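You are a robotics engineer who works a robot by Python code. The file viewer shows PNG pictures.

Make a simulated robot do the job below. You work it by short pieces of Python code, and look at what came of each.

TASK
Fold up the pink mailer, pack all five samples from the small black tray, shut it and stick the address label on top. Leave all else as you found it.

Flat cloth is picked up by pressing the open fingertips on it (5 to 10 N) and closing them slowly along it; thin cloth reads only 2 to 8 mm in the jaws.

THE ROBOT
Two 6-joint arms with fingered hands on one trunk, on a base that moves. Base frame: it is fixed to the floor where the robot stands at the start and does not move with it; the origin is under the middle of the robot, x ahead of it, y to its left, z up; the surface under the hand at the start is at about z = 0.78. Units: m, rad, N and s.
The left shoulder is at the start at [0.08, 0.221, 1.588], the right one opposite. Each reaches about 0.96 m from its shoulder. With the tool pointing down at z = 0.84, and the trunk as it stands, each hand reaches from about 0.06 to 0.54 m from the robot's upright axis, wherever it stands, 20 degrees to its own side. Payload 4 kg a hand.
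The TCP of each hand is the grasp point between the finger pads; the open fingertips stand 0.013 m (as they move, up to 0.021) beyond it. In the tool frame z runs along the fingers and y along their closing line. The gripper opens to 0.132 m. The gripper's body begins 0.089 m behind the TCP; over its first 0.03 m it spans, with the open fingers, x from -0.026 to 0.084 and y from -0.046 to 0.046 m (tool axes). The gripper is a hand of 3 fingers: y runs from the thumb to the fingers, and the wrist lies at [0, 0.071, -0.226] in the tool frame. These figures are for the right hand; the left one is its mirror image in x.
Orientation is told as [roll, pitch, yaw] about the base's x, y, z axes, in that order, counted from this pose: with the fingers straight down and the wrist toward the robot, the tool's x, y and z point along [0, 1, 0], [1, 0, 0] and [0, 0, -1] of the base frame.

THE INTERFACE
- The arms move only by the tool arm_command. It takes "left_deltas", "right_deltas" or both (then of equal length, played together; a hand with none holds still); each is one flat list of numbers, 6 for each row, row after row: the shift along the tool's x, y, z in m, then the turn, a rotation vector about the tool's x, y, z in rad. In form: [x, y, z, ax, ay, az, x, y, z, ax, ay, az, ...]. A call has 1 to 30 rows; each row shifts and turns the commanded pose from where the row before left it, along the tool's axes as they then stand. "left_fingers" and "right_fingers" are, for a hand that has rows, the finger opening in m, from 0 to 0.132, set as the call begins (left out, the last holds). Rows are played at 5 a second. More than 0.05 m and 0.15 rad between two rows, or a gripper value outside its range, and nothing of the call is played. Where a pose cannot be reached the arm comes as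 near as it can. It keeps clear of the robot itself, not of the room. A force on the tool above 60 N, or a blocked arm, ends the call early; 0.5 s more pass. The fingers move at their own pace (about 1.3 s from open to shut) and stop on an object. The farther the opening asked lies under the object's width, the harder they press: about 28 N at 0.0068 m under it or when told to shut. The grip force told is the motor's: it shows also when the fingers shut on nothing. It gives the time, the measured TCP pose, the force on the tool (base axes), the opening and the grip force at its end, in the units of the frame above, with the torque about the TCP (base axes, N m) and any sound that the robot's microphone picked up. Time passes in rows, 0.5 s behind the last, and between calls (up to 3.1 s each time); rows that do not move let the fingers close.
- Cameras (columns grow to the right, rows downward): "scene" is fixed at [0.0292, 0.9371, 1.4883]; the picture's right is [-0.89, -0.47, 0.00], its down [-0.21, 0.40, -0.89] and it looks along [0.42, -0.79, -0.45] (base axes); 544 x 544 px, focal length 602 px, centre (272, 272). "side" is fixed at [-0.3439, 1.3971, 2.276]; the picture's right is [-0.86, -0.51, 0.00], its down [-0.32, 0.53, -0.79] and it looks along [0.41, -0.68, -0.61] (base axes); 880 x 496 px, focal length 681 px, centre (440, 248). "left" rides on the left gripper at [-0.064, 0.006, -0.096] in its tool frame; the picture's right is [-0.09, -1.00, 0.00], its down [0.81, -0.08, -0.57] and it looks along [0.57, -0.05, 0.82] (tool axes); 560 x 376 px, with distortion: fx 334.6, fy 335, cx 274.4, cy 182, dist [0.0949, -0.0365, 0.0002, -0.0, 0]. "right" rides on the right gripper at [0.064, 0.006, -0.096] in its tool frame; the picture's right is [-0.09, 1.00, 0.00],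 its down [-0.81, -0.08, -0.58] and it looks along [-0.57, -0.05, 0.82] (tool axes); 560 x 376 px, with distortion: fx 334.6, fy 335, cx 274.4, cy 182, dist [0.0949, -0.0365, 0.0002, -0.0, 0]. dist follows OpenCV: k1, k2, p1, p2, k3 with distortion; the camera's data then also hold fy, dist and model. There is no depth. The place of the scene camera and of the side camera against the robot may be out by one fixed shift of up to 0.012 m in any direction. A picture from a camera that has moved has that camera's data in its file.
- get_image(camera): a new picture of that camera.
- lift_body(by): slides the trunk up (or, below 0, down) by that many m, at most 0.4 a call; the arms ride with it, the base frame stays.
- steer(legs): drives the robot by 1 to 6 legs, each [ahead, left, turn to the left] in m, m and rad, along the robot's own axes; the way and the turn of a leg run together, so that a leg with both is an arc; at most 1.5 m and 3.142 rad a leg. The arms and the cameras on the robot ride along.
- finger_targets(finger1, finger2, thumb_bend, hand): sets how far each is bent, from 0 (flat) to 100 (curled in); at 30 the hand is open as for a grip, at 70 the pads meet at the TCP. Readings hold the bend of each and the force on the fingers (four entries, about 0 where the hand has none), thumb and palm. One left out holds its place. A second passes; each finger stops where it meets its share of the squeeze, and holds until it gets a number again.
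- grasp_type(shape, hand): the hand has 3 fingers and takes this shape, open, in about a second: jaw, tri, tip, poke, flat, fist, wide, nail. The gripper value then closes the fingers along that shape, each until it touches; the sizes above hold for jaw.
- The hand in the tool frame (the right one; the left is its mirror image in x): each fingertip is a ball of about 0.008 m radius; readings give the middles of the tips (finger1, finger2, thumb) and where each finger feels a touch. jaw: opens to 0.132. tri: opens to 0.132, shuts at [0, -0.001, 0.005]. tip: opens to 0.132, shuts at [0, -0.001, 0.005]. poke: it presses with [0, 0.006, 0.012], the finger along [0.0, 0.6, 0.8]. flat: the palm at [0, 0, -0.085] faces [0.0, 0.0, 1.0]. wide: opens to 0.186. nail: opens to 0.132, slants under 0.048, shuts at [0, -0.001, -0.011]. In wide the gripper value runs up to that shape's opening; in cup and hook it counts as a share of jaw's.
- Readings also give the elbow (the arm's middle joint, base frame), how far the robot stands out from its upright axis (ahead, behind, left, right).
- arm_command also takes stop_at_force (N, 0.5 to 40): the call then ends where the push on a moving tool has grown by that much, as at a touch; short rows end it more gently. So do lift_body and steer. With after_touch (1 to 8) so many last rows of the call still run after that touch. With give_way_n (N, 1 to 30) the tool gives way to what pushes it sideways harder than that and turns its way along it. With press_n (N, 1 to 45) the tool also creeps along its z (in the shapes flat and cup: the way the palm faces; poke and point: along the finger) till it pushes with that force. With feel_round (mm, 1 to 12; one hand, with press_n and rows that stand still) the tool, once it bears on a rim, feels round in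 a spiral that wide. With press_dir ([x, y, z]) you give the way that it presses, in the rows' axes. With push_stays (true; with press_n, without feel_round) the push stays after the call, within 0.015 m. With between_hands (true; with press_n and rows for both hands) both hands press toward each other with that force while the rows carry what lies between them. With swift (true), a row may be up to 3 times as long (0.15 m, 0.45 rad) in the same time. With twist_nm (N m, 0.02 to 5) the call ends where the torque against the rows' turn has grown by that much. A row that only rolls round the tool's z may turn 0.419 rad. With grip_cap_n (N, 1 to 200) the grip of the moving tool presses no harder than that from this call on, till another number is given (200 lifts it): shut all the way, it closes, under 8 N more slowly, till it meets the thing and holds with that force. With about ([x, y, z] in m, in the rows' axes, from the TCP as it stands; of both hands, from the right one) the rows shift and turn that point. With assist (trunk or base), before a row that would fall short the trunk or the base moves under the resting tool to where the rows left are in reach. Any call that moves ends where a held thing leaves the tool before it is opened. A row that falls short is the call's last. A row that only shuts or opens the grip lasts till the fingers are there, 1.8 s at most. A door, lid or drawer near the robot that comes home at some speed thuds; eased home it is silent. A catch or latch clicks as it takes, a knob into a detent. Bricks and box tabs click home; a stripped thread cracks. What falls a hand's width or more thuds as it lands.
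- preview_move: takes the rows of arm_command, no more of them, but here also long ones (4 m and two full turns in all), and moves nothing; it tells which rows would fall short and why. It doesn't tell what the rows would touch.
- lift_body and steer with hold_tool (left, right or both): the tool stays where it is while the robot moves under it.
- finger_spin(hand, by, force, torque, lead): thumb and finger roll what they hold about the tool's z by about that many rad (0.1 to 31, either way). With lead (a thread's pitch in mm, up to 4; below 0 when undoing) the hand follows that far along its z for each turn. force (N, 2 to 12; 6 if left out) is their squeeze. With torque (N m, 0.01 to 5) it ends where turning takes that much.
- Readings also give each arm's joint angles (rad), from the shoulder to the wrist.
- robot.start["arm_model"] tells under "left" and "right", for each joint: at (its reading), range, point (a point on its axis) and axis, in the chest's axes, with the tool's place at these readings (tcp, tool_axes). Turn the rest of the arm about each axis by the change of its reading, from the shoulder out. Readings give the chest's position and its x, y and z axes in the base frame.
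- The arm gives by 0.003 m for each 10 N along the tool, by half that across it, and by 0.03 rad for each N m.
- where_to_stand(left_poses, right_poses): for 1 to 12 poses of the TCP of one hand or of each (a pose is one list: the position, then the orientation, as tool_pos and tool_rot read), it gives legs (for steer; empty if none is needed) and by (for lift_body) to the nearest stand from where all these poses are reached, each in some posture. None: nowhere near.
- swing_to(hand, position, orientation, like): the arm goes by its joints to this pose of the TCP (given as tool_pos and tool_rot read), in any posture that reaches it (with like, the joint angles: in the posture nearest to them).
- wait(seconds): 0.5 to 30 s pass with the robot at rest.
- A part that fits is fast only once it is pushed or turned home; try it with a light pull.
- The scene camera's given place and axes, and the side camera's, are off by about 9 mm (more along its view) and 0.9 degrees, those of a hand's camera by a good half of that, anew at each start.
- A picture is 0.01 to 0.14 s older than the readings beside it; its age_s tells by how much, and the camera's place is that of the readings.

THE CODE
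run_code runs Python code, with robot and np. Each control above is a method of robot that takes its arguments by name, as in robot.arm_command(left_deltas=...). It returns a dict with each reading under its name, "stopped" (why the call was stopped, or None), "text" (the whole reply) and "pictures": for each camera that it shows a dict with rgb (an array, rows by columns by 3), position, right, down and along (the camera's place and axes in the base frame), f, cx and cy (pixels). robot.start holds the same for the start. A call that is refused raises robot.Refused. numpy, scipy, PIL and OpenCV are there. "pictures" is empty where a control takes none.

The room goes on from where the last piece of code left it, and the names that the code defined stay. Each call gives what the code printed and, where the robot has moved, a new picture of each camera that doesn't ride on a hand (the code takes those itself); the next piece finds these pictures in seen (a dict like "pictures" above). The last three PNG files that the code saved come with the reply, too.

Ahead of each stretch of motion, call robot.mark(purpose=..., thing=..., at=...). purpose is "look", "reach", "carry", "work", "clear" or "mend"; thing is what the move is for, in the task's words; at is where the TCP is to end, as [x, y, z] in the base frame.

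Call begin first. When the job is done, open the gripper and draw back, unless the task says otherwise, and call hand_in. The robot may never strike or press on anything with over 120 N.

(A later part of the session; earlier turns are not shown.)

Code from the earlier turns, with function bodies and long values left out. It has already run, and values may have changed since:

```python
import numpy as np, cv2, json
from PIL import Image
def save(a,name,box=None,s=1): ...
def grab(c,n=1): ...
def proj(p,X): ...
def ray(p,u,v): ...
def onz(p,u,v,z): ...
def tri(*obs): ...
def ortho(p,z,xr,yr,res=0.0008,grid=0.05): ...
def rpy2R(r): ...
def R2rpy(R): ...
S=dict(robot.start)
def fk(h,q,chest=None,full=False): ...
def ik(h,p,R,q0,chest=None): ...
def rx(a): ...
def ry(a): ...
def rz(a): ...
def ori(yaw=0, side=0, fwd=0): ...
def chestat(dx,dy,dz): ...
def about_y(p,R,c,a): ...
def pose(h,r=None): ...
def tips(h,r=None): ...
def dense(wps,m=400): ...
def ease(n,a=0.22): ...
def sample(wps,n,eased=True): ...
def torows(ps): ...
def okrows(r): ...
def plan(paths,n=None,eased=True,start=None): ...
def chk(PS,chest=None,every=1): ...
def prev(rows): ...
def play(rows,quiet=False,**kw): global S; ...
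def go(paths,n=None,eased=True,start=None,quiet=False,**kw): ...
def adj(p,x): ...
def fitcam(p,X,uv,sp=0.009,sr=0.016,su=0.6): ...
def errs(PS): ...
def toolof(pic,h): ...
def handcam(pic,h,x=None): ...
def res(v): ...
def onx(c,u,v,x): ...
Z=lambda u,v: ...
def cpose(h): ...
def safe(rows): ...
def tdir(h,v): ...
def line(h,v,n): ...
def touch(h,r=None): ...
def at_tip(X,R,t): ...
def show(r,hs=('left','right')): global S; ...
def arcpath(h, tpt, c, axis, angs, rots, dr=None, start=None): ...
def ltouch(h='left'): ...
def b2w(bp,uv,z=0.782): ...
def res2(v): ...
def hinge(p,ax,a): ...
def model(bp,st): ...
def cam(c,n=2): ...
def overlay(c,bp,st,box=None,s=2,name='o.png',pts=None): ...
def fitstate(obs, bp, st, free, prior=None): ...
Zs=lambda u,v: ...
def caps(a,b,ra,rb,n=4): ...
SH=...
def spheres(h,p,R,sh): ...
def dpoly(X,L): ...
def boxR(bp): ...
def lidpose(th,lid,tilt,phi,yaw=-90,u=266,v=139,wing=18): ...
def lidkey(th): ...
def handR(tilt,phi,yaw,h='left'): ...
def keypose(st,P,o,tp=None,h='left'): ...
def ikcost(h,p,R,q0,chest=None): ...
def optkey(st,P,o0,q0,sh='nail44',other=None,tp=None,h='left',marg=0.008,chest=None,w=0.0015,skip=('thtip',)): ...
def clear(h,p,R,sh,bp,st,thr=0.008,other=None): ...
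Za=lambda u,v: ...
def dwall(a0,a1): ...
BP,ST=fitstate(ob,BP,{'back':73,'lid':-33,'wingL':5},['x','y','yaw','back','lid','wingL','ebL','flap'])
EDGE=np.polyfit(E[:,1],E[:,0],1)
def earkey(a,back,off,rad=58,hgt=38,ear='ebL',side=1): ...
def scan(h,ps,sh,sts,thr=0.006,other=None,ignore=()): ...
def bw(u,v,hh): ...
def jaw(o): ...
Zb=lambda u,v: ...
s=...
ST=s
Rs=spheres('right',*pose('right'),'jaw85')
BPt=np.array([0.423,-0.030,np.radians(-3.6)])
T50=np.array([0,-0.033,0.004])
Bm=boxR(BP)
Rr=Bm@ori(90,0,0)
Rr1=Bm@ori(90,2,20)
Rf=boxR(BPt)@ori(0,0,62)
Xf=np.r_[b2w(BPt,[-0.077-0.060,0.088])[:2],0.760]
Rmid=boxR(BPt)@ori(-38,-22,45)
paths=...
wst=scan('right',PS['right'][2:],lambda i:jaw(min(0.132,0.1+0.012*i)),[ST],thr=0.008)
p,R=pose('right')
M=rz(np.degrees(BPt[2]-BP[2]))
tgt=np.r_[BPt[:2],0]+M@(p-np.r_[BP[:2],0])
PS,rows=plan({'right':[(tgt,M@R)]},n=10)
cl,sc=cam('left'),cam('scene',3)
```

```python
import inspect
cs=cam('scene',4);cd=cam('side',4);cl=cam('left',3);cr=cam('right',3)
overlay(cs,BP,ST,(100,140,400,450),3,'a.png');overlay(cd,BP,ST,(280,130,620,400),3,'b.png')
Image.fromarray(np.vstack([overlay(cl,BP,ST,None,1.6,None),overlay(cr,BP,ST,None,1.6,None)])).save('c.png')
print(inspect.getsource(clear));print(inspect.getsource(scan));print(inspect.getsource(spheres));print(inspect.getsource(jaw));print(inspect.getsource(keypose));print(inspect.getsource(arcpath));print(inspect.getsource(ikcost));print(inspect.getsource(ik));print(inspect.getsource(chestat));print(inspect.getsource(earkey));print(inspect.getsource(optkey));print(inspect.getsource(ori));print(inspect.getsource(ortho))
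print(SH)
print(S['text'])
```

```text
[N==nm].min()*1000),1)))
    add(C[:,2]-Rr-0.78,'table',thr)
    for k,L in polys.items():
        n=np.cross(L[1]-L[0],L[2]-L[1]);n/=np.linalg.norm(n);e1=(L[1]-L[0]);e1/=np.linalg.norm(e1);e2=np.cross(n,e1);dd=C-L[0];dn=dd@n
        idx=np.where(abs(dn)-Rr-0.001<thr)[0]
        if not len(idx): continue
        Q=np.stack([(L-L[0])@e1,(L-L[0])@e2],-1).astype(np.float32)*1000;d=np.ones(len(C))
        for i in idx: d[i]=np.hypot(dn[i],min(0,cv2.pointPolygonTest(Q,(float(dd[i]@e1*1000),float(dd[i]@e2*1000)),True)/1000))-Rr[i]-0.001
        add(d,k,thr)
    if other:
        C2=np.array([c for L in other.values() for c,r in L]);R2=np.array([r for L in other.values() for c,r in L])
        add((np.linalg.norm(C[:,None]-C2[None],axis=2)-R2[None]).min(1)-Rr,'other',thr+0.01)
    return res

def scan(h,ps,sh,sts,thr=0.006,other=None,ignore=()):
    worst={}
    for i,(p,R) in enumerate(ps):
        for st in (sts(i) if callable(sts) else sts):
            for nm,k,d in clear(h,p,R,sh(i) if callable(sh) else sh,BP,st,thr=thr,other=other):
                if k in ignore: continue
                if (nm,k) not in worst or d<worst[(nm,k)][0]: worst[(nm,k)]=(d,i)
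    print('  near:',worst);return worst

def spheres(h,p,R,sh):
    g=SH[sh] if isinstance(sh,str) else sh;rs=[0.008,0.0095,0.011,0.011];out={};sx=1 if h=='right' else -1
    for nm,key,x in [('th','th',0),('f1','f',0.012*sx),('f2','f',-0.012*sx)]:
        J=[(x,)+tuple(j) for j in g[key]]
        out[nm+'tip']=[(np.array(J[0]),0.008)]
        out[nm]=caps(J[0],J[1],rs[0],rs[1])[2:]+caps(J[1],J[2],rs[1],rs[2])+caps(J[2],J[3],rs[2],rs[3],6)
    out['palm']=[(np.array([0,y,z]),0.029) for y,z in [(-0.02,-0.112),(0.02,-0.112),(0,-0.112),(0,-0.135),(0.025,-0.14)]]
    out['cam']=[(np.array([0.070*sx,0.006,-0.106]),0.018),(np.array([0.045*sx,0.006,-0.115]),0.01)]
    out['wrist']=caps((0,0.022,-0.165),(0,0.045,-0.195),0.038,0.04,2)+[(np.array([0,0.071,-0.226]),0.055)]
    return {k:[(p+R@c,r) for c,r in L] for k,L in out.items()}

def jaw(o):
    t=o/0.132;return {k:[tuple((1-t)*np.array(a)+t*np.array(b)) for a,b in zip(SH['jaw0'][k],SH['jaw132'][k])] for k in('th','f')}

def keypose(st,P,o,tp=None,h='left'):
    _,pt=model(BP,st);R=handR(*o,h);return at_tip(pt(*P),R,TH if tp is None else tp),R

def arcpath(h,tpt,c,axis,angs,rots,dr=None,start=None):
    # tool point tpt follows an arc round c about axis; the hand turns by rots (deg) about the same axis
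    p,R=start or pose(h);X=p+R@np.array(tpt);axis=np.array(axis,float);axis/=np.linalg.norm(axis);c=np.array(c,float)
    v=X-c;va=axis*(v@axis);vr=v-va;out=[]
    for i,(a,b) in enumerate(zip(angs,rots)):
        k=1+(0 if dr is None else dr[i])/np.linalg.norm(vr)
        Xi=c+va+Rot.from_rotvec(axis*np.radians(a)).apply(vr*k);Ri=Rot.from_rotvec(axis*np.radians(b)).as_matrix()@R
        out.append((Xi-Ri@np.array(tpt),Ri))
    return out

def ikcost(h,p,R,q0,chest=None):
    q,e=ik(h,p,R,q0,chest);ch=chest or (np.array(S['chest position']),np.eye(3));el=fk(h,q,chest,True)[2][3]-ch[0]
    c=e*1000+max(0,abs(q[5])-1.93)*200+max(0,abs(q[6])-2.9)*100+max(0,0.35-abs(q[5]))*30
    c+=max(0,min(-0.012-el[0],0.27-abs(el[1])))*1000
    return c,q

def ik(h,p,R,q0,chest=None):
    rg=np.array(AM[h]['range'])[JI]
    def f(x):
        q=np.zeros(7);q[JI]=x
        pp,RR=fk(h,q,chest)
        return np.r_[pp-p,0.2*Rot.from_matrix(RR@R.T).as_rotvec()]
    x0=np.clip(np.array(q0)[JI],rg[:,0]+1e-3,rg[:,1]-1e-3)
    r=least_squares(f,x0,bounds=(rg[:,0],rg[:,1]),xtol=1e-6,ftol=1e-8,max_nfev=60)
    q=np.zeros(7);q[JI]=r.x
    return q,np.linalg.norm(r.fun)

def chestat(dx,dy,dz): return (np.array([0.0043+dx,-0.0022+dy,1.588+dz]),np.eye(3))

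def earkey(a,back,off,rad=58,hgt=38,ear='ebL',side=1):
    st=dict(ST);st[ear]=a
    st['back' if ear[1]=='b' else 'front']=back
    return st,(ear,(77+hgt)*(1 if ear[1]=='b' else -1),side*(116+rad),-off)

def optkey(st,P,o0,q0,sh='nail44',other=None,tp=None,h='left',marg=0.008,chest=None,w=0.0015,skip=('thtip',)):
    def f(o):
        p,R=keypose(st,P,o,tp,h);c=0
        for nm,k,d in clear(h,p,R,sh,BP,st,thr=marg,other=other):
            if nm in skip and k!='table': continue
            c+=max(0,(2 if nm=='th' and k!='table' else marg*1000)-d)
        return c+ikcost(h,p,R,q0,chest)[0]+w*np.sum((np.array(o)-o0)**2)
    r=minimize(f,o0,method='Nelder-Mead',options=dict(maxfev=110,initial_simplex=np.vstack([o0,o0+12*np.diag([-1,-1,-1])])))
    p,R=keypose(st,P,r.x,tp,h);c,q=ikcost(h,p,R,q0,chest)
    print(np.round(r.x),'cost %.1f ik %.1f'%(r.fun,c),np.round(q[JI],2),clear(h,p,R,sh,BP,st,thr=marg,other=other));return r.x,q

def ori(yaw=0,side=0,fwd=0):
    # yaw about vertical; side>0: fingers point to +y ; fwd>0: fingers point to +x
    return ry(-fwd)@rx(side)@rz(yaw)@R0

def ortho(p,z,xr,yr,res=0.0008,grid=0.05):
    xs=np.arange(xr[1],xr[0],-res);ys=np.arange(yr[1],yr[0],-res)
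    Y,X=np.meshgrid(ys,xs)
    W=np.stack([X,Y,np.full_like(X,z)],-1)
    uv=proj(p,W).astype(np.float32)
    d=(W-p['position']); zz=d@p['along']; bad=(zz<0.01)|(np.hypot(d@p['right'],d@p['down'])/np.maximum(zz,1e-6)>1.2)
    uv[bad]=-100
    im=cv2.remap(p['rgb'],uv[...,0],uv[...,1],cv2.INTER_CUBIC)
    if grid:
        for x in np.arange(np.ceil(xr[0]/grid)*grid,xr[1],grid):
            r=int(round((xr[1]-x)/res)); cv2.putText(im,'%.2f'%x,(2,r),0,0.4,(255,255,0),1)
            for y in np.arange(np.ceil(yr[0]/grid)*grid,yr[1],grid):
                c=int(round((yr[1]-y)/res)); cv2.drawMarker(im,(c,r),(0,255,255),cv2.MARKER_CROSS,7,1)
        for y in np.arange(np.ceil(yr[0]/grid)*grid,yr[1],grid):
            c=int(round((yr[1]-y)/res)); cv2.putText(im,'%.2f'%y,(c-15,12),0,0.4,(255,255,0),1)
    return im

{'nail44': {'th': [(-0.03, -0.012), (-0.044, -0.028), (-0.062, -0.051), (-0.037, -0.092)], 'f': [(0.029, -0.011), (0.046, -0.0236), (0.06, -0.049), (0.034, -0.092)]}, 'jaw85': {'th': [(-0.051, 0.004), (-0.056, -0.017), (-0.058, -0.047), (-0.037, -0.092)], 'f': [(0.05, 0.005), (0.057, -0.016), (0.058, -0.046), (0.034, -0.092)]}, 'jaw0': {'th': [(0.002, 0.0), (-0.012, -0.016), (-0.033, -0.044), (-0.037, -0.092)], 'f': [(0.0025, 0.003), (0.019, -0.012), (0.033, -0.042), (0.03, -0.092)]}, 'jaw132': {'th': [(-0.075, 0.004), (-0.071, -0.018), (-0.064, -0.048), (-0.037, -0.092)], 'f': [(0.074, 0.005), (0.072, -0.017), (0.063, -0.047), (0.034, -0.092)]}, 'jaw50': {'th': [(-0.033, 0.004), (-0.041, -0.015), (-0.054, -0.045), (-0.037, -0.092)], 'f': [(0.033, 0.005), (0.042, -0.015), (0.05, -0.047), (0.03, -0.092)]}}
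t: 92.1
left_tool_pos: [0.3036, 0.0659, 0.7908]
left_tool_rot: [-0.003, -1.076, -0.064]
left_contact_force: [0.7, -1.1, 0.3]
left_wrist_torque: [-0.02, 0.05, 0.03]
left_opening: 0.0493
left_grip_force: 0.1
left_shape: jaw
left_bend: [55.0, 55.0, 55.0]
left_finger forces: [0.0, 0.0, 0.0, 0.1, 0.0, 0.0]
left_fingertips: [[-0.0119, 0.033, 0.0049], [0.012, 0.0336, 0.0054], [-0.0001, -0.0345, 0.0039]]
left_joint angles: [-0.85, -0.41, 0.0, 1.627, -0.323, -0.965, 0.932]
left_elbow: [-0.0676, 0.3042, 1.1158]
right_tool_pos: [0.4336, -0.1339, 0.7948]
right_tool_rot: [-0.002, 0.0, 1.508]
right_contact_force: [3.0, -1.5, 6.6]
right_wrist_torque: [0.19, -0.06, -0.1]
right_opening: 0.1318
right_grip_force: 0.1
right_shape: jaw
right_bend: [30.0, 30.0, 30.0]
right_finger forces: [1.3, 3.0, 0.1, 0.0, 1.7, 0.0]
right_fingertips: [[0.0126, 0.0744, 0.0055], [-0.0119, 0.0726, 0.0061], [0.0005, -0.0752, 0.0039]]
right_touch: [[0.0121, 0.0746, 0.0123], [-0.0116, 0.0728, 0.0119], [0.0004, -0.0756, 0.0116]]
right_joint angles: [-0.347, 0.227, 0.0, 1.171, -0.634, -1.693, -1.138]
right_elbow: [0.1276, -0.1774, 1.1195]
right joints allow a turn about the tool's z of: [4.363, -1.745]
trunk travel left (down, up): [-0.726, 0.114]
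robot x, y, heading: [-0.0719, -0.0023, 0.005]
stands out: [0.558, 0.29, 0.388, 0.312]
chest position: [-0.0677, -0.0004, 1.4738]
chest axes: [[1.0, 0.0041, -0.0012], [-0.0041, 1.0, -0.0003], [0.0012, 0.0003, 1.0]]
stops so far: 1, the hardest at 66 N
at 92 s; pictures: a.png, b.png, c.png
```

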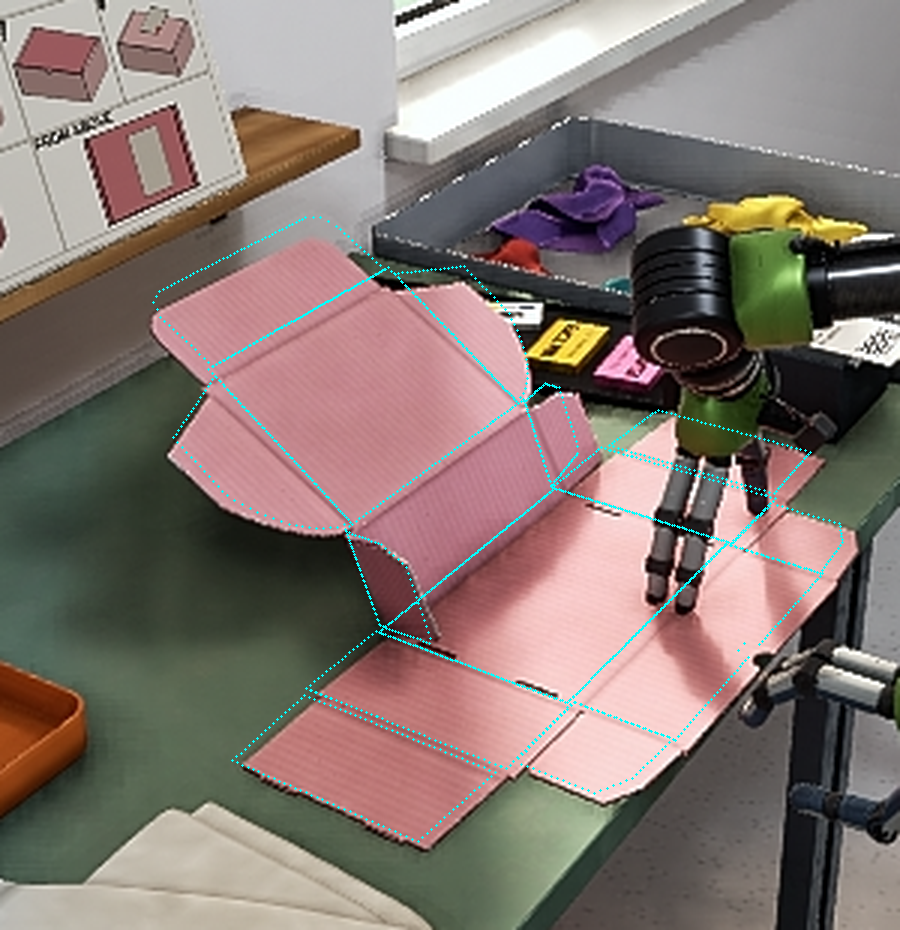

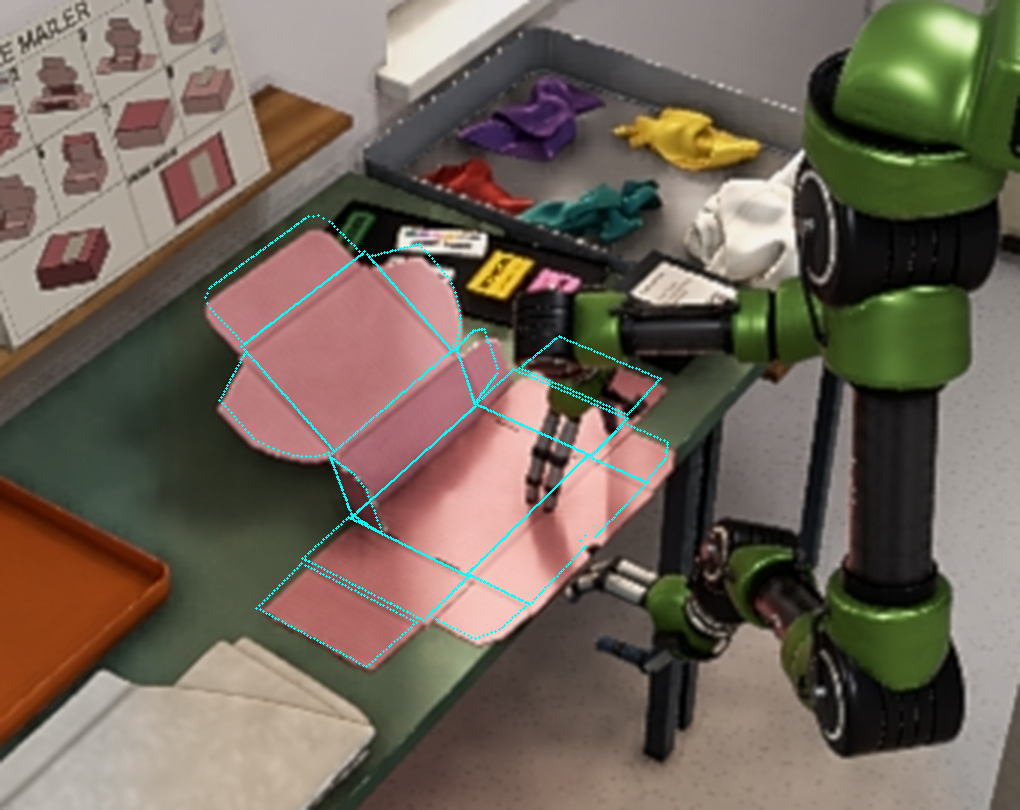

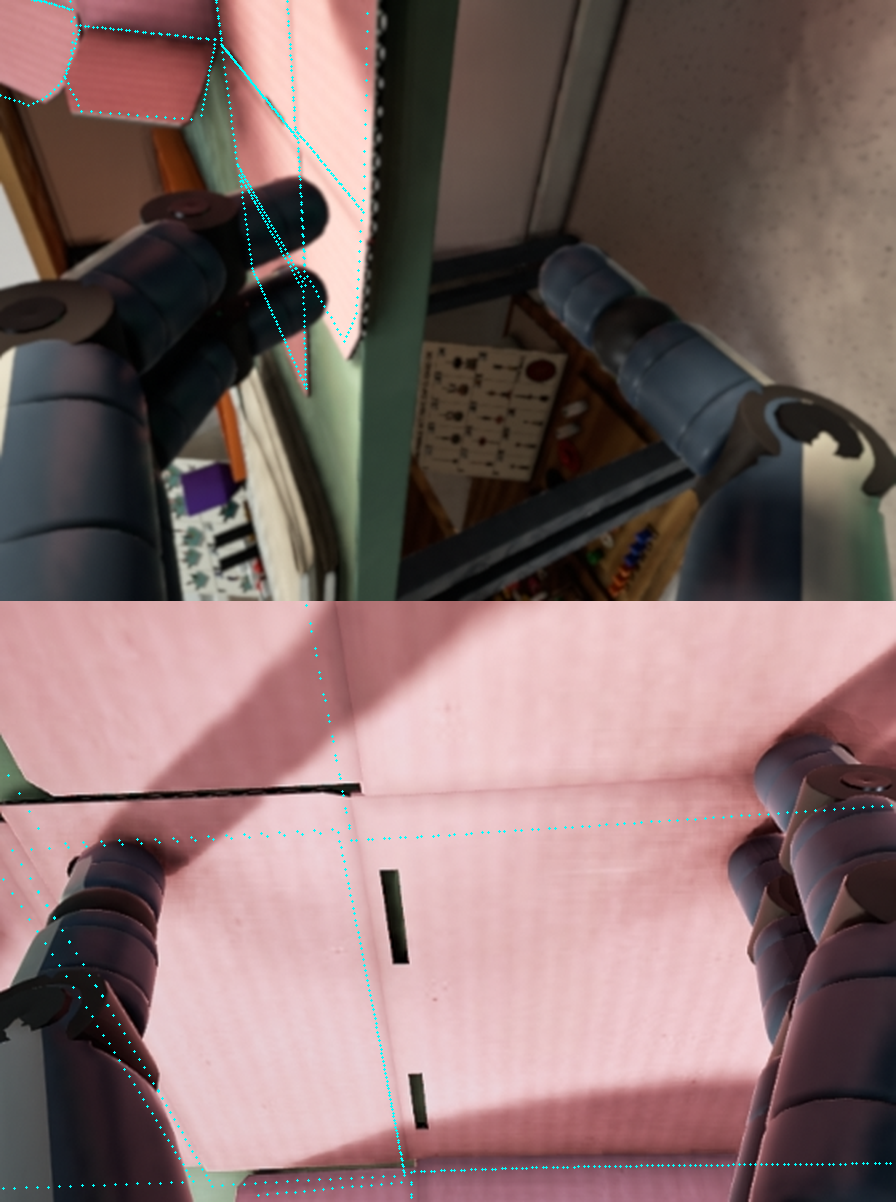

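```python
f4=lambda x,y:(150+x/4,200+y/4)
fr=lambda x,y:(x/1.6,(y-601)/1.6)
obs=[(cs,('inL',71.5,283),f4(124,781)),(cs,('inL',-71.5,283),f4(370,892)),(cs,('floor',56,112.5),f4(357,617)),(cs,('floor',25,112.5),f4(407,635)),(cs,('floor',-25,112.5),f4(488,669)),(cs,('floor',-56,112.5),f4(543,686)),
(cs,('wingL',275,177.4),f4(24,368)),(cs,('lid',156,112),f4(268,468))]
obr=[(cr,('floor',-56,-112.5),fr(389.5,870)),(cr,('floor',-25,-112.5),fr(401,964)),(cr,('floor',25,-112.5),fr(415.5,1074)),(cr,('floor',56,-112.5),fr(422,1128))]
b1,s1=fitstate(obs,BP,ST,['x','y','yaw','back','lid'])
b2,s2=fitstate(obr,BP,ST,['x','y','yaw'])
b3,s3=fitstate(obs+obr,BP,ST,['x','y','yaw','back','lid'])
overlay(cs,b3,s3,(100,140,400,450),3,'a.png')
Image.fromarray(np.vstack([overlay(cl,b3,s3,None,1.6,None),overlay(cr,b3,s3,None,1.6,None)])).save('c.png')
for v in (-189,-116,0,116,189):
    X=b2w(b3,[-0.1557,v/1000]);print(v,np.round(X,4),'overhang',round((0.3677+0.0607*X[1]-X[0])*1000,1))
```

```text
bp [ 0.5073 -0.0462] -5.03 {'back': np.float64(64.3), 'lid': np.float64(-35.6), 'wingL': np.float64(3.2), 'ebL': np.float64(68.9), 'flap': np.float64(-5.2), 'ebR': np.float64(-13.6)} res [-0.5, 0.3, 0.0, 0.1, 0.4, -0.1, 0.1, 0.0, 0.3, -0.8, -0.4, -0.1, -0.0, -0.0, 0.1, 0.4]
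bp [ 0.5084 -0.0443] -5.31 {'back': np.float64(69.8), 'lid': np.float64(-33.9), 'wingL': np.float64(3.2), 'ebL': np.float64(68.9), 'flap': np.float64(-5.2), 'ebR': np.float64(-13.6)} res [0.0, 2.4, 0.1, -0.8, -0.2, -1.5, -0.0, -1.9]
bp [ 0.5076 -0.0443] -4.96 {'back': np.float64(65.6), 'lid': np.float64(-36.5), 'wingL': np.float64(3.2), 'ebL': np.float64(68.9), 'flap': np.float64(-5.2), 'ebR': np.float64(-13.6)} res [-1.1, 0.9, -0.5, 0.7, -0.2, 0.4, -0.4, 0.5, -0.2, -0.3, -0.9, 0.4, -0.0, -0.0, 0.1, 0.7, -0.9, 2.4, -0.3, -0.9, 0.0, -1.6, 0.5, -2.0]
-189 [ 0.3362 -0.2191  0.782 ] overhang 18.2
-116 [ 0.3425 -0.1464  0.782 ] overhang 16.3
0 [ 0.3525 -0.0308  0.782 ] overhang 13.3
116 [0.3625 0.0848 0.782 ] overhang 10.3
189 [0.3688 0.1575 0.782 ] overhang 8.4
at 92 s; pictures: a.png, c.png
```

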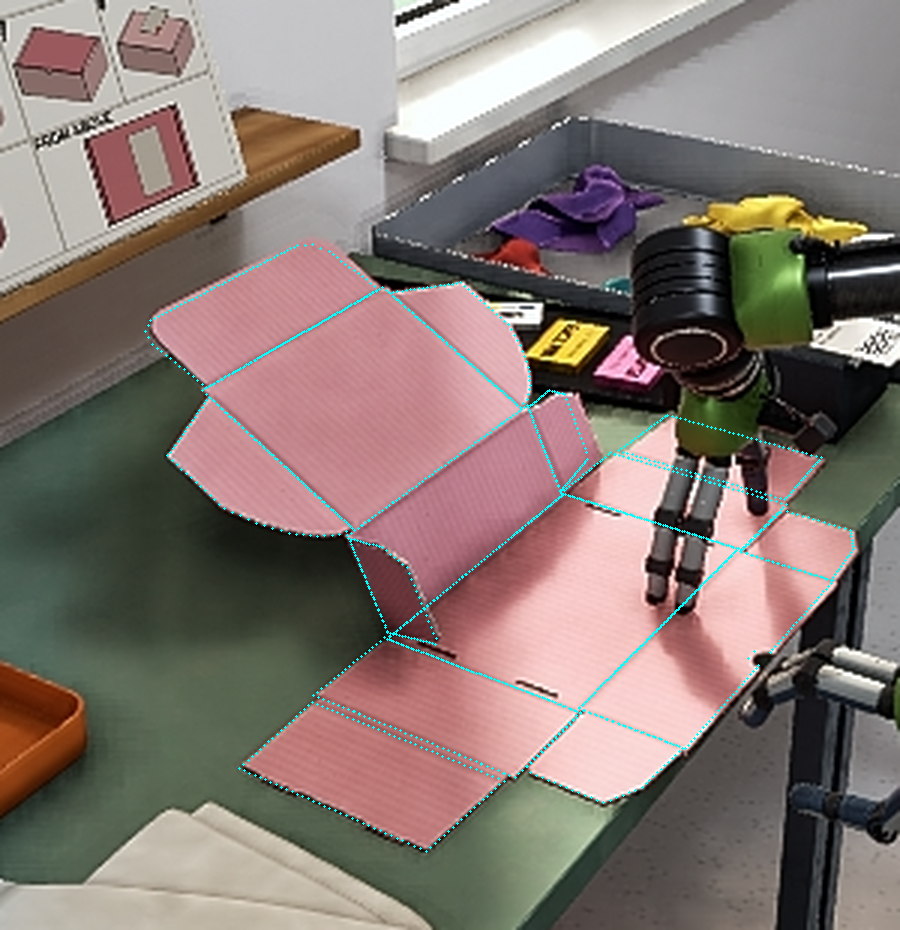

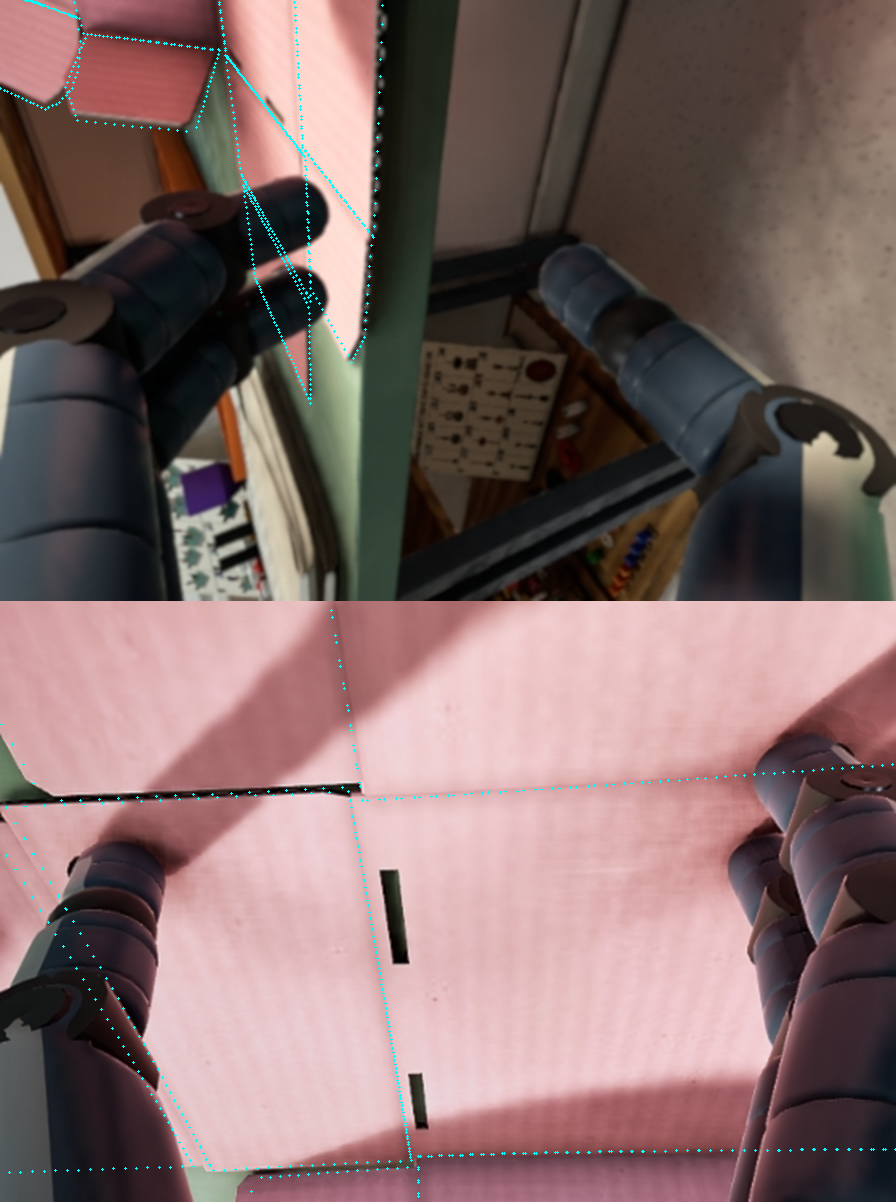

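```python
BP=np.array([0.5076,-0.0447,np.radians(-5.0)]);ST=dict(s3);ST['back']=65.;ST['lid']=-36.
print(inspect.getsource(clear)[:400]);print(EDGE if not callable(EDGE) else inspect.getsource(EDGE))
edge=lambda y:0.3677+0.0607*y
BPt=np.array([0.424,-0.030,np.radians(-3.6)])
def xform(p,R,b0,b1):
    D=rz(np.degrees(b1[2]-b0[2]));return D@(p-np.r_[b0[:2],0])+np.r_[b1[:2],0],D@R
for pit in (62,70,78):
    Rp=rz(-5)@ori(0,0,pit);y=b2w(BP,[-0.15,0.05])[1]
    th=np.array([edge(y)-0.0095,y,0.773]);pp=at_tip(th,Rp,[0,-0.009/np.sin(np.radians(pit)),0.004])
    p2,R2=xform(pp,Rp,BP,BPt)
    print(pit,np.round(pp,4),np.round(p2,4))
    for P_,R_ in((pp,Rp),(p2,R2)):
        c,q=ikcost('left',P_,R_,S['left_joint angles']);print('   ',round(c,1),np.round(q,2),np.round(fk('left',q,None,True)[2][3],3))
    PS,rows=plan({'left':[(pp,Rp),(p2,R2)]},8);print(safe(rows))
```

```text
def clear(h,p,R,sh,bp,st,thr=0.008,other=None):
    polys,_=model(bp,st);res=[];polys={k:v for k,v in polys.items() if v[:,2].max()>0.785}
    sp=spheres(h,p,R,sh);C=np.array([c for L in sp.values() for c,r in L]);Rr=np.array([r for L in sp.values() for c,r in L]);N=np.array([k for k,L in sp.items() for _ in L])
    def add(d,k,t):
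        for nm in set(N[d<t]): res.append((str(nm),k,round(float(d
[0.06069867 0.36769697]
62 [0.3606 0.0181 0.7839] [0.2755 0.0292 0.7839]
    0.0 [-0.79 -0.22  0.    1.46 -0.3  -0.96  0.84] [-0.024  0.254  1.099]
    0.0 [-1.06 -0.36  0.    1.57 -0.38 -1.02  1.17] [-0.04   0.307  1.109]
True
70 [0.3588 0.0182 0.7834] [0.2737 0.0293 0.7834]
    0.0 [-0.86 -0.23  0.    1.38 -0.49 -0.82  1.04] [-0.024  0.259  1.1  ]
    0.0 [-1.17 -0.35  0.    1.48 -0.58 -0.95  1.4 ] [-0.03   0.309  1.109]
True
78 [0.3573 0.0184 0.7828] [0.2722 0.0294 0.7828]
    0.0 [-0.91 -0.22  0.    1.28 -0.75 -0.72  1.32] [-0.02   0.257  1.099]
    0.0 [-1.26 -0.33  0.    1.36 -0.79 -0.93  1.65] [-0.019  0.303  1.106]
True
at 92 s; pictures: scene, side
```

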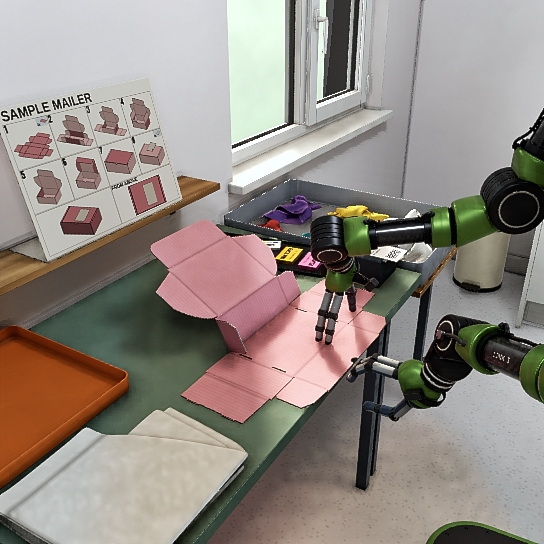

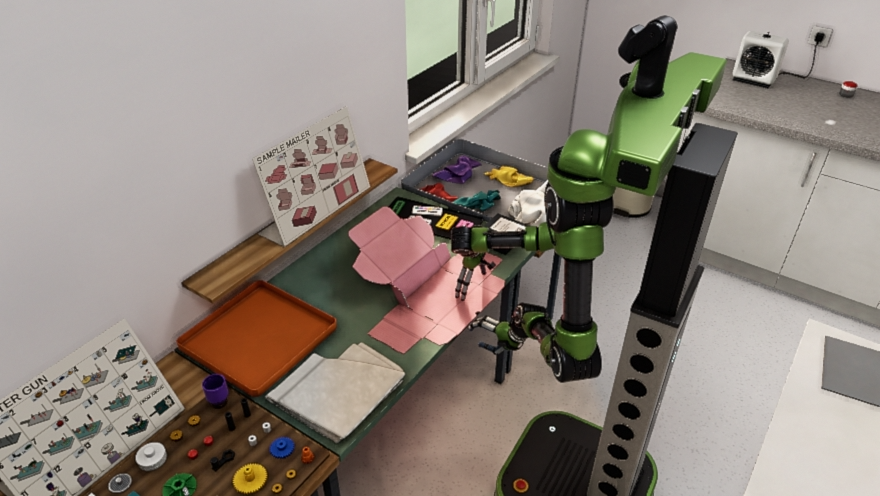

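```python
pit=70;Rp=rz(-5)@ori(0,0,pit);y=b2w(BP,[-0.15,0.055])[1]
th=np.array([edge(y)-0.0095,y,0.7738]);pp=at_tip(th,Rp,[0,-0.009/np.sin(np.radians(pit)),0.004])
robot.mark(purpose='reach',thing='front wall of the pink mailer',at=pp.tolist())
r=go({'left':[(pp-np.array([0.02,-0.003,0]),Rp),(pp,Rp)]},7)
c=cam('left',2);overlay(c,BP,ST,None,1.6,'c.png',pts=[[edge(yy),yy,0.78] for yy in np.arange(-0.05,0.3,0.03)])
```

```text
t 94.0 stopped None
left pos [0.3587, 0.0222, 0.7839] rot [  0.2 -70.2  -5.2] F [-0.2, 1.1, -0.5] T [-0.01, 0.03, -0.02] open 0.0493 grip 0.1
    ff [0.0, 0.1, 0.1, 0.0, 0.0, 0.0] bend [55.0, 55.0, 55.0] q [-0.853, -0.244, 0.0, 1.4, -0.499, -0.82, 1.047]
    tips [[0.3734, 0.0089, 0.8133], [0.3761, 0.0327, 0.8137], [0.3507, 0.0228, 0.7501]] touch None
  > stops so far: 1, the hardest at 66 N
  err left [-0.4 -1.  -0.3] mm [ 0.1 -0.2  0.1]
at 94 s; pictures: scene, side, c.png
```

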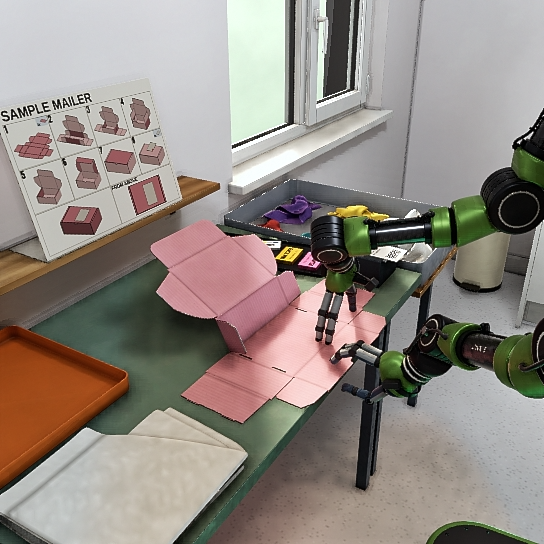

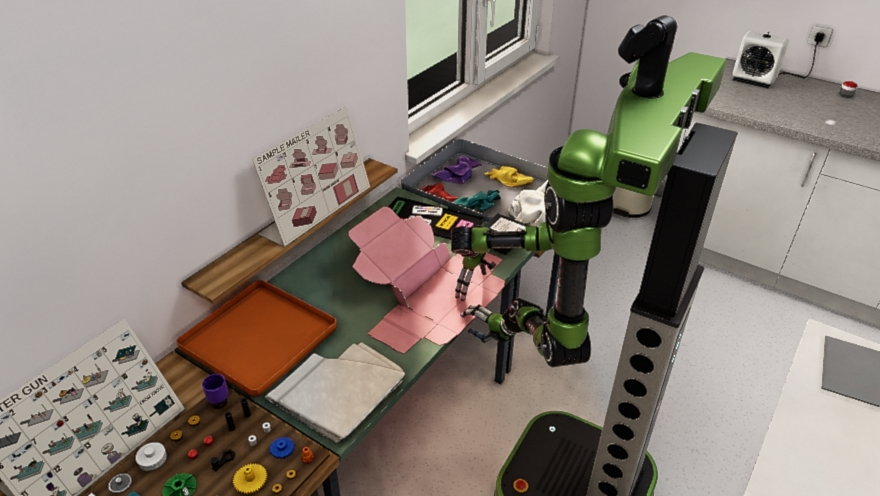

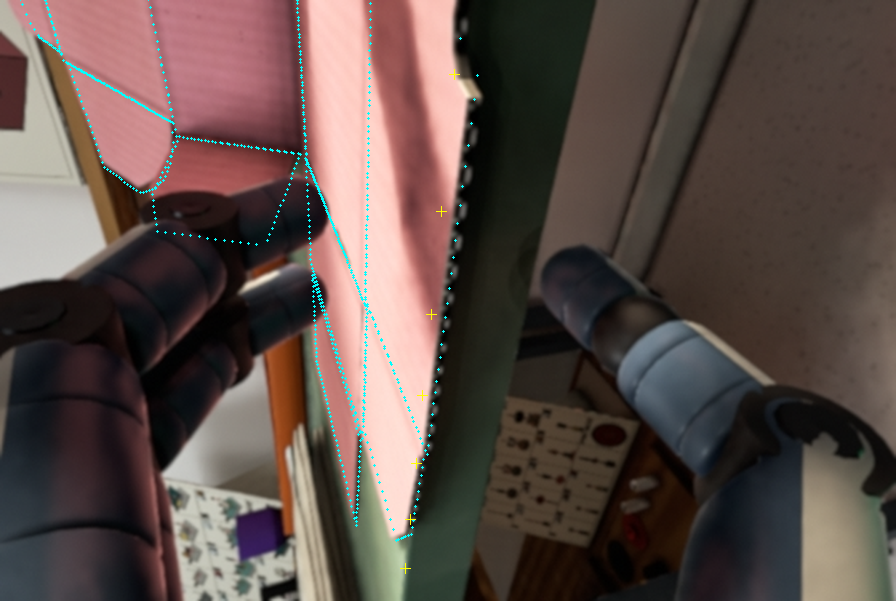

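```python
robot.mark(purpose='reach',thing='front wall of the pink mailer',at=pose('left')[0].tolist())
pr,Rr=pose('right')
n=7;rr=np.zeros((n,6));rr[3:,2]=[-0.003,-0.006,-0.006,-0.003]
r=play({'left':np.zeros((n,6)),'right':rr},left_fingers=0.0,grip_cap_n=12)
c=cam('left',2);overlay(c,BP,ST,None,1.6,'c.png')
```

```text
t 97.5 stopped None
left pos [0.3588, 0.0222, 0.784] rot [  0.1 -70.3  -4.9] F [0.2, 0.0, 0.5] T [-0.05, -0.09, 0.0] open 0.0 grip 13.0
    ff [7.5, 5.3, 0.0, 0.0, 12.5, 0.0] bend [70.0, 70.0, 70.0] q [-0.853, -0.246, 0.0, 1.4, -0.501, -0.82, 1.049]
    tips [[0.3654, 0.0095, 0.7896], [0.3671, 0.0335, 0.7901], [0.3597, 0.0221, 0.7743]] touch [array([0.3654, 0.0105, 0.7848]), array([0.3673, 0.0335, 0.7844]), array([0.3601, 0.0217, 0.7808])]
right pos [0.4322, -0.1351, 0.8092] rot [ 0.1  0.  86.5] F [-0.1, -1.3, 0.1] T [-0.01, 0.04, 0.0] open 0.1315 grip 0.1
    ff [0.0, 0.1, 0.0, 0.1, 0.1, 0.1] bend [29.0, 30.0, 30.0] q [-0.349, 0.213, 0.0, 1.236, -0.639, -1.737, -1.171]
    tips [[0.4259, -0.061, 0.8032], [0.4494, -0.0617, 0.8038], [0.4271, -0.2101, 0.8053]] touch None
  > stops so far: 1, the hardest at 66 N
at 98 s; pictures: scene, side, c.png
```

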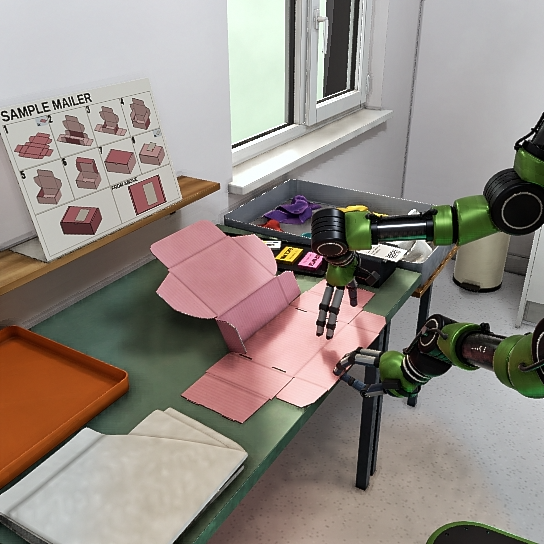

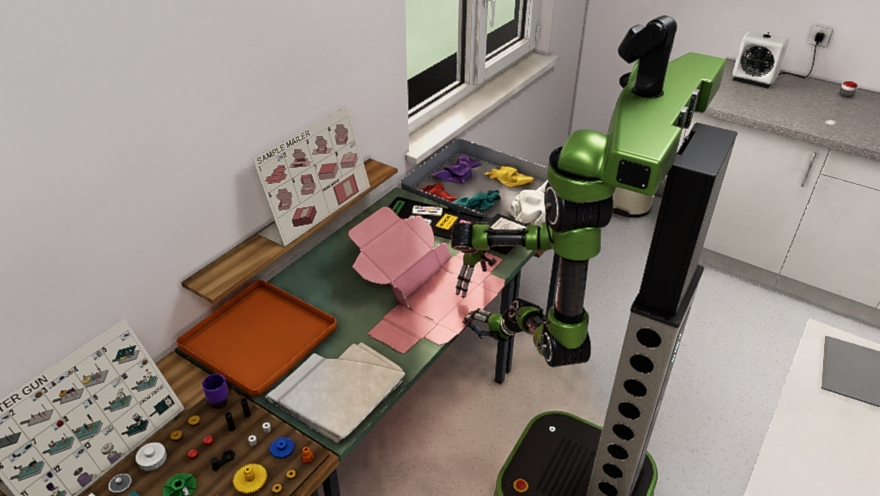

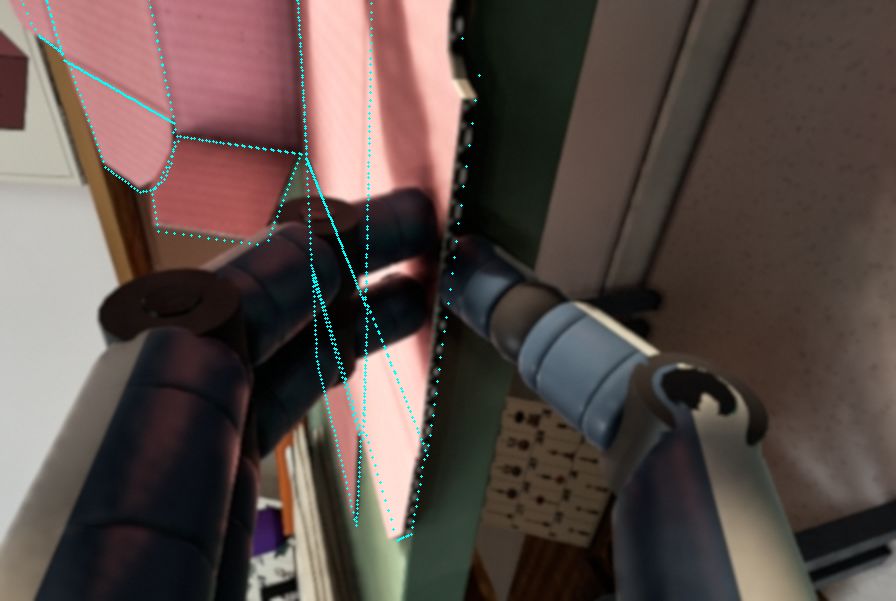

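```python
pl,Rl=pose('left');p2,R2=xform(pl,Rl,BP,BPt)
ph=np.r_[b2w(BPt,[0.026,-0.100])[:2],0.802];Rh=ori(90-3.6)
robot.mark(purpose='carry',thing='pink mailer',at=p2.tolist())
PS,rows=plan({'left':[(p2,R2)],'right':[(ph,Rh)]},10)
if safe(rows): r=play(rows)
cs=cam('scene',3);cr=cam('right',2);cl=cam('left',2)
overlay(cs,BPt,ST,(130,160,430,470),3,'a.png')
Image.fromarray(np.vstack([overlay(cl,BPt,ST,None,1.6,None),overlay(cr,BPt,ST,None,1.6,None)])).save('c.png')
```

```text
t 100.1 stopped None
left pos [0.2759, 0.034, 0.7845] rot [ -0.3 -70.4  -3.5] F [0.1, 0.4, 0.7] T [-0.01, -0.09, 0.01] open 0.0 grip 11.7
    ff [6.9, 5.8, 0.0, 0.1, 12.4, 0.0] bend [70.0, 70.0, 70.0] q [-1.164, -0.374, 0.0, 1.492, -0.588, -0.946, 1.405]
    tips [[0.2827, 0.0214, 0.7902], [0.2839, 0.0455, 0.7906], [0.2768, 0.0339, 0.7748]] touch [array([0.2822, 0.0214, 0.7837]), array([0.2845, 0.0452, 0.7837]), array([0.2771, 0.0341, 0.7819])]
right pos [0.4424, -0.1321, 0.8009] rot [ 0.   0.  86.5] F [-0.2, 0.5, -0.5] T [0.0, 0.01, 0.01] open 0.1314 grip 0.2
    ff [0.0, 0.0, 0.1, 0.1, 0.0, 0.1] bend [29.0, 30.0, 30.0] q [-0.349, 0.253, 0.0, 1.161, -0.635, -1.707, -1.15]
    tips [[0.4361, -0.058, 0.7949], [0.4596, -0.0587, 0.7955], [0.4373, -0.2071, 0.797]] touch None
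  > stops so far: 1, the hardest at 66 N
at 100 s; pictures: scene, side, a.png, c.png
```

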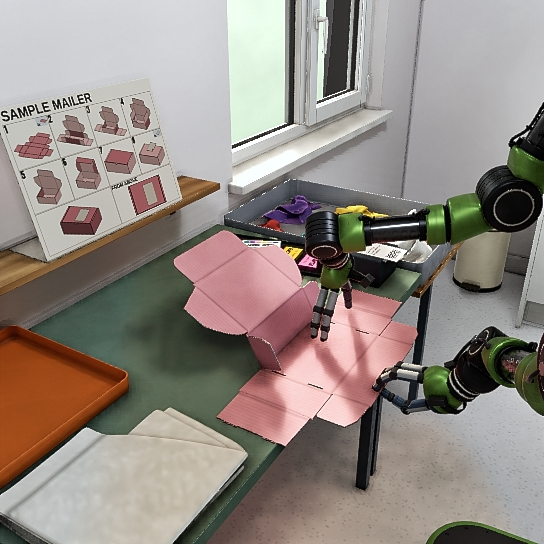

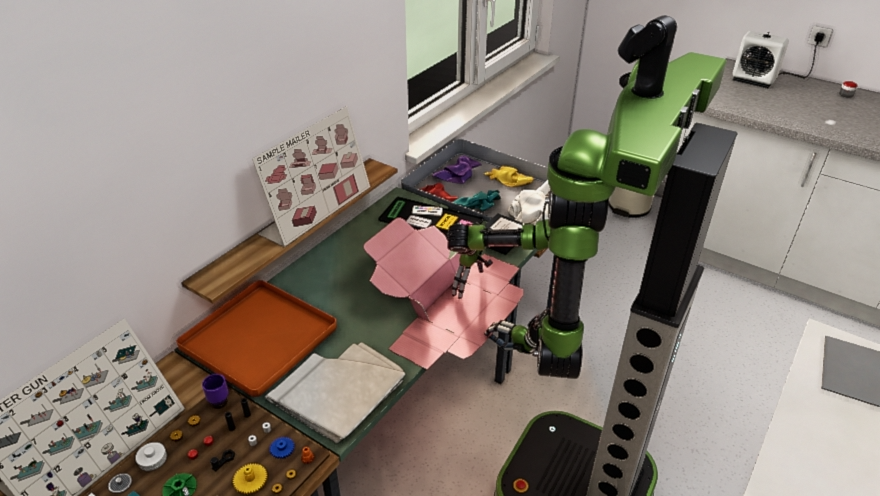

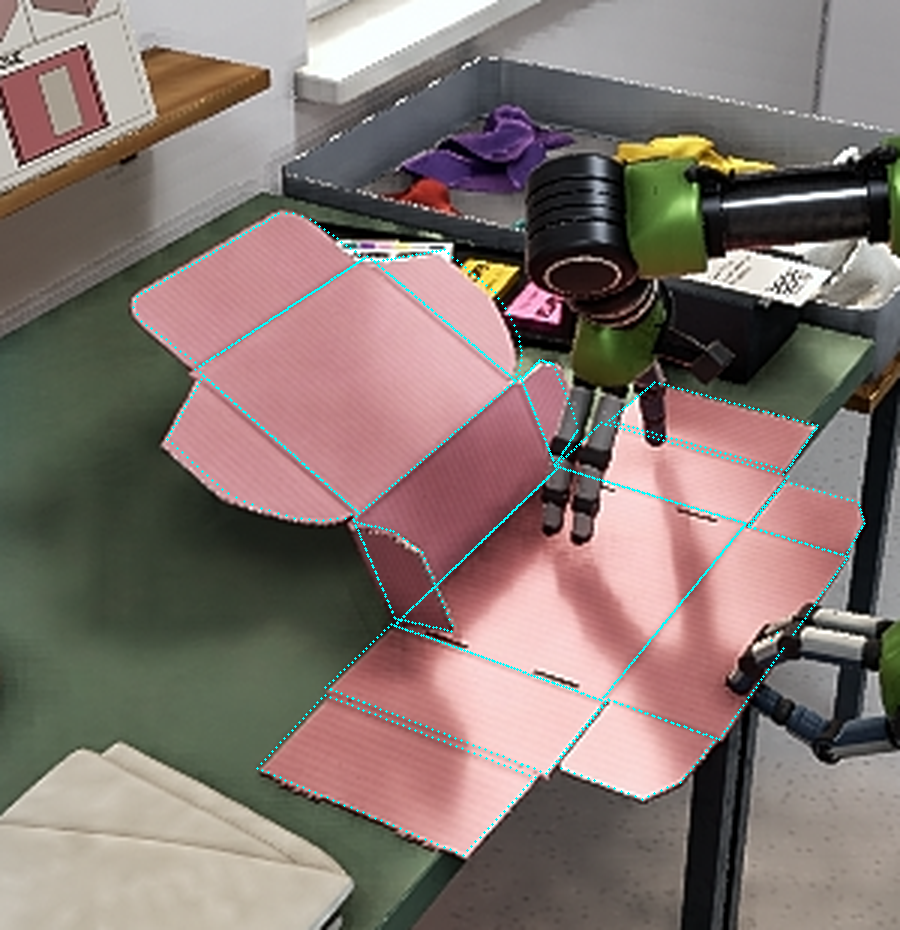

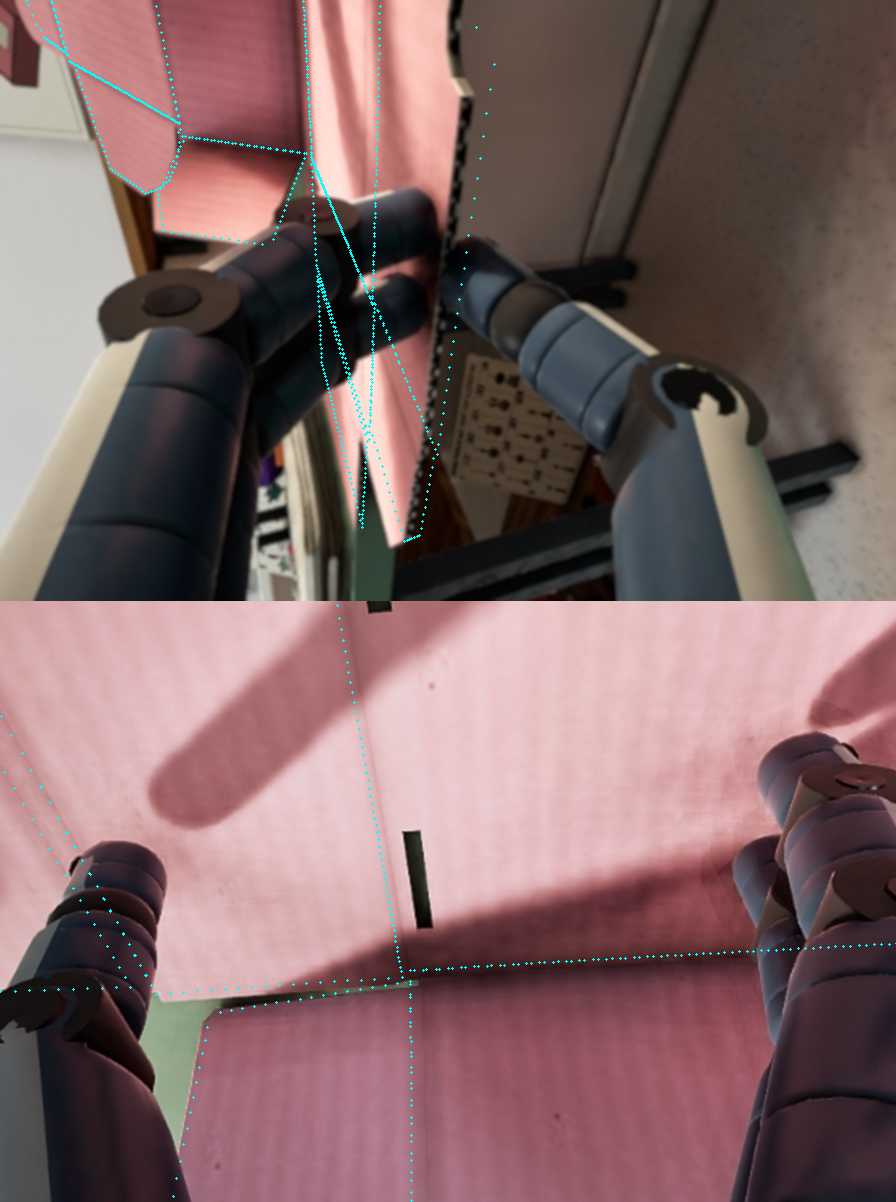

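```python
BP=np.array([0.4250,-0.0285,np.radians(-3.6)])
robot.mark(purpose='work',thing='floor of the pink mailer (hold it down)',at=[0.4455,-0.132,0.793])
rr=np.zeros((6,6));d=tdir('right',[0.003,0,0]) if False else pose('right')[1].T@np.array([0.003,0,-0.004]);rr[0,:3]=d
r=play({'right':rr},press_n=25,push_stays=True)
show(S,('left',))
```

```text
t 102.0 stopped None
right pos [0.4437, -0.1308, 0.7939] rot [-0.1 -0.2 86.6] F [-5.9, -2.0, 25.1] T [0.25, 0.04, 0.14] open 0.1315 grip 0.0
    ff [6.8, 7.5, 0.0, 0.1, 10.9, 0.0] bend [29.0, 29.0, 26.0] q [-0.346, 0.274, 0.0, 1.1, -0.632, -1.669, -1.129]
    tips [[0.4368, -0.0556, 0.7893], [0.4602, -0.0569, 0.7894], [0.4396, -0.207, 0.7901]] touch [array([ 0.4364, -0.0529,  0.7834]), array([ 0.4594, -0.0544,  0.7829]), array([ 0.4396, -0.2069,  0.7837])]
  > stops so far: 1, the hardest at 66 N
t 102.0 stopped None
left pos [0.2745, 0.0346, 0.7862] rot [ -0.3 -70.5  -3.4] F [3.7, -0.7, 0.7] T [-0.01, -0.07, 0.04] open 0.0 grip 12.4
    ff [6.6, 5.7, 0.1, 0.0, 12.0, 0.0] bend [70.0, 70.0, 70.0] q [-1.159, -0.37, 0.0, 1.489, -0.588, -0.942, 1.401]
    tips [[0.2813, 0.022, 0.7919], [0.2825, 0.0461, 0.7923], [0.2754, 0.0345, 0.7765]] touch [array([0.281 , 0.0215, 0.7856]), array([0.282 , 0.0457, 0.7858]), array([0.2756, 0.0345, 0.7842])]
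  > stops so far: 1, the hardest at 66 N
at 102 s; pictures: scene, side
```

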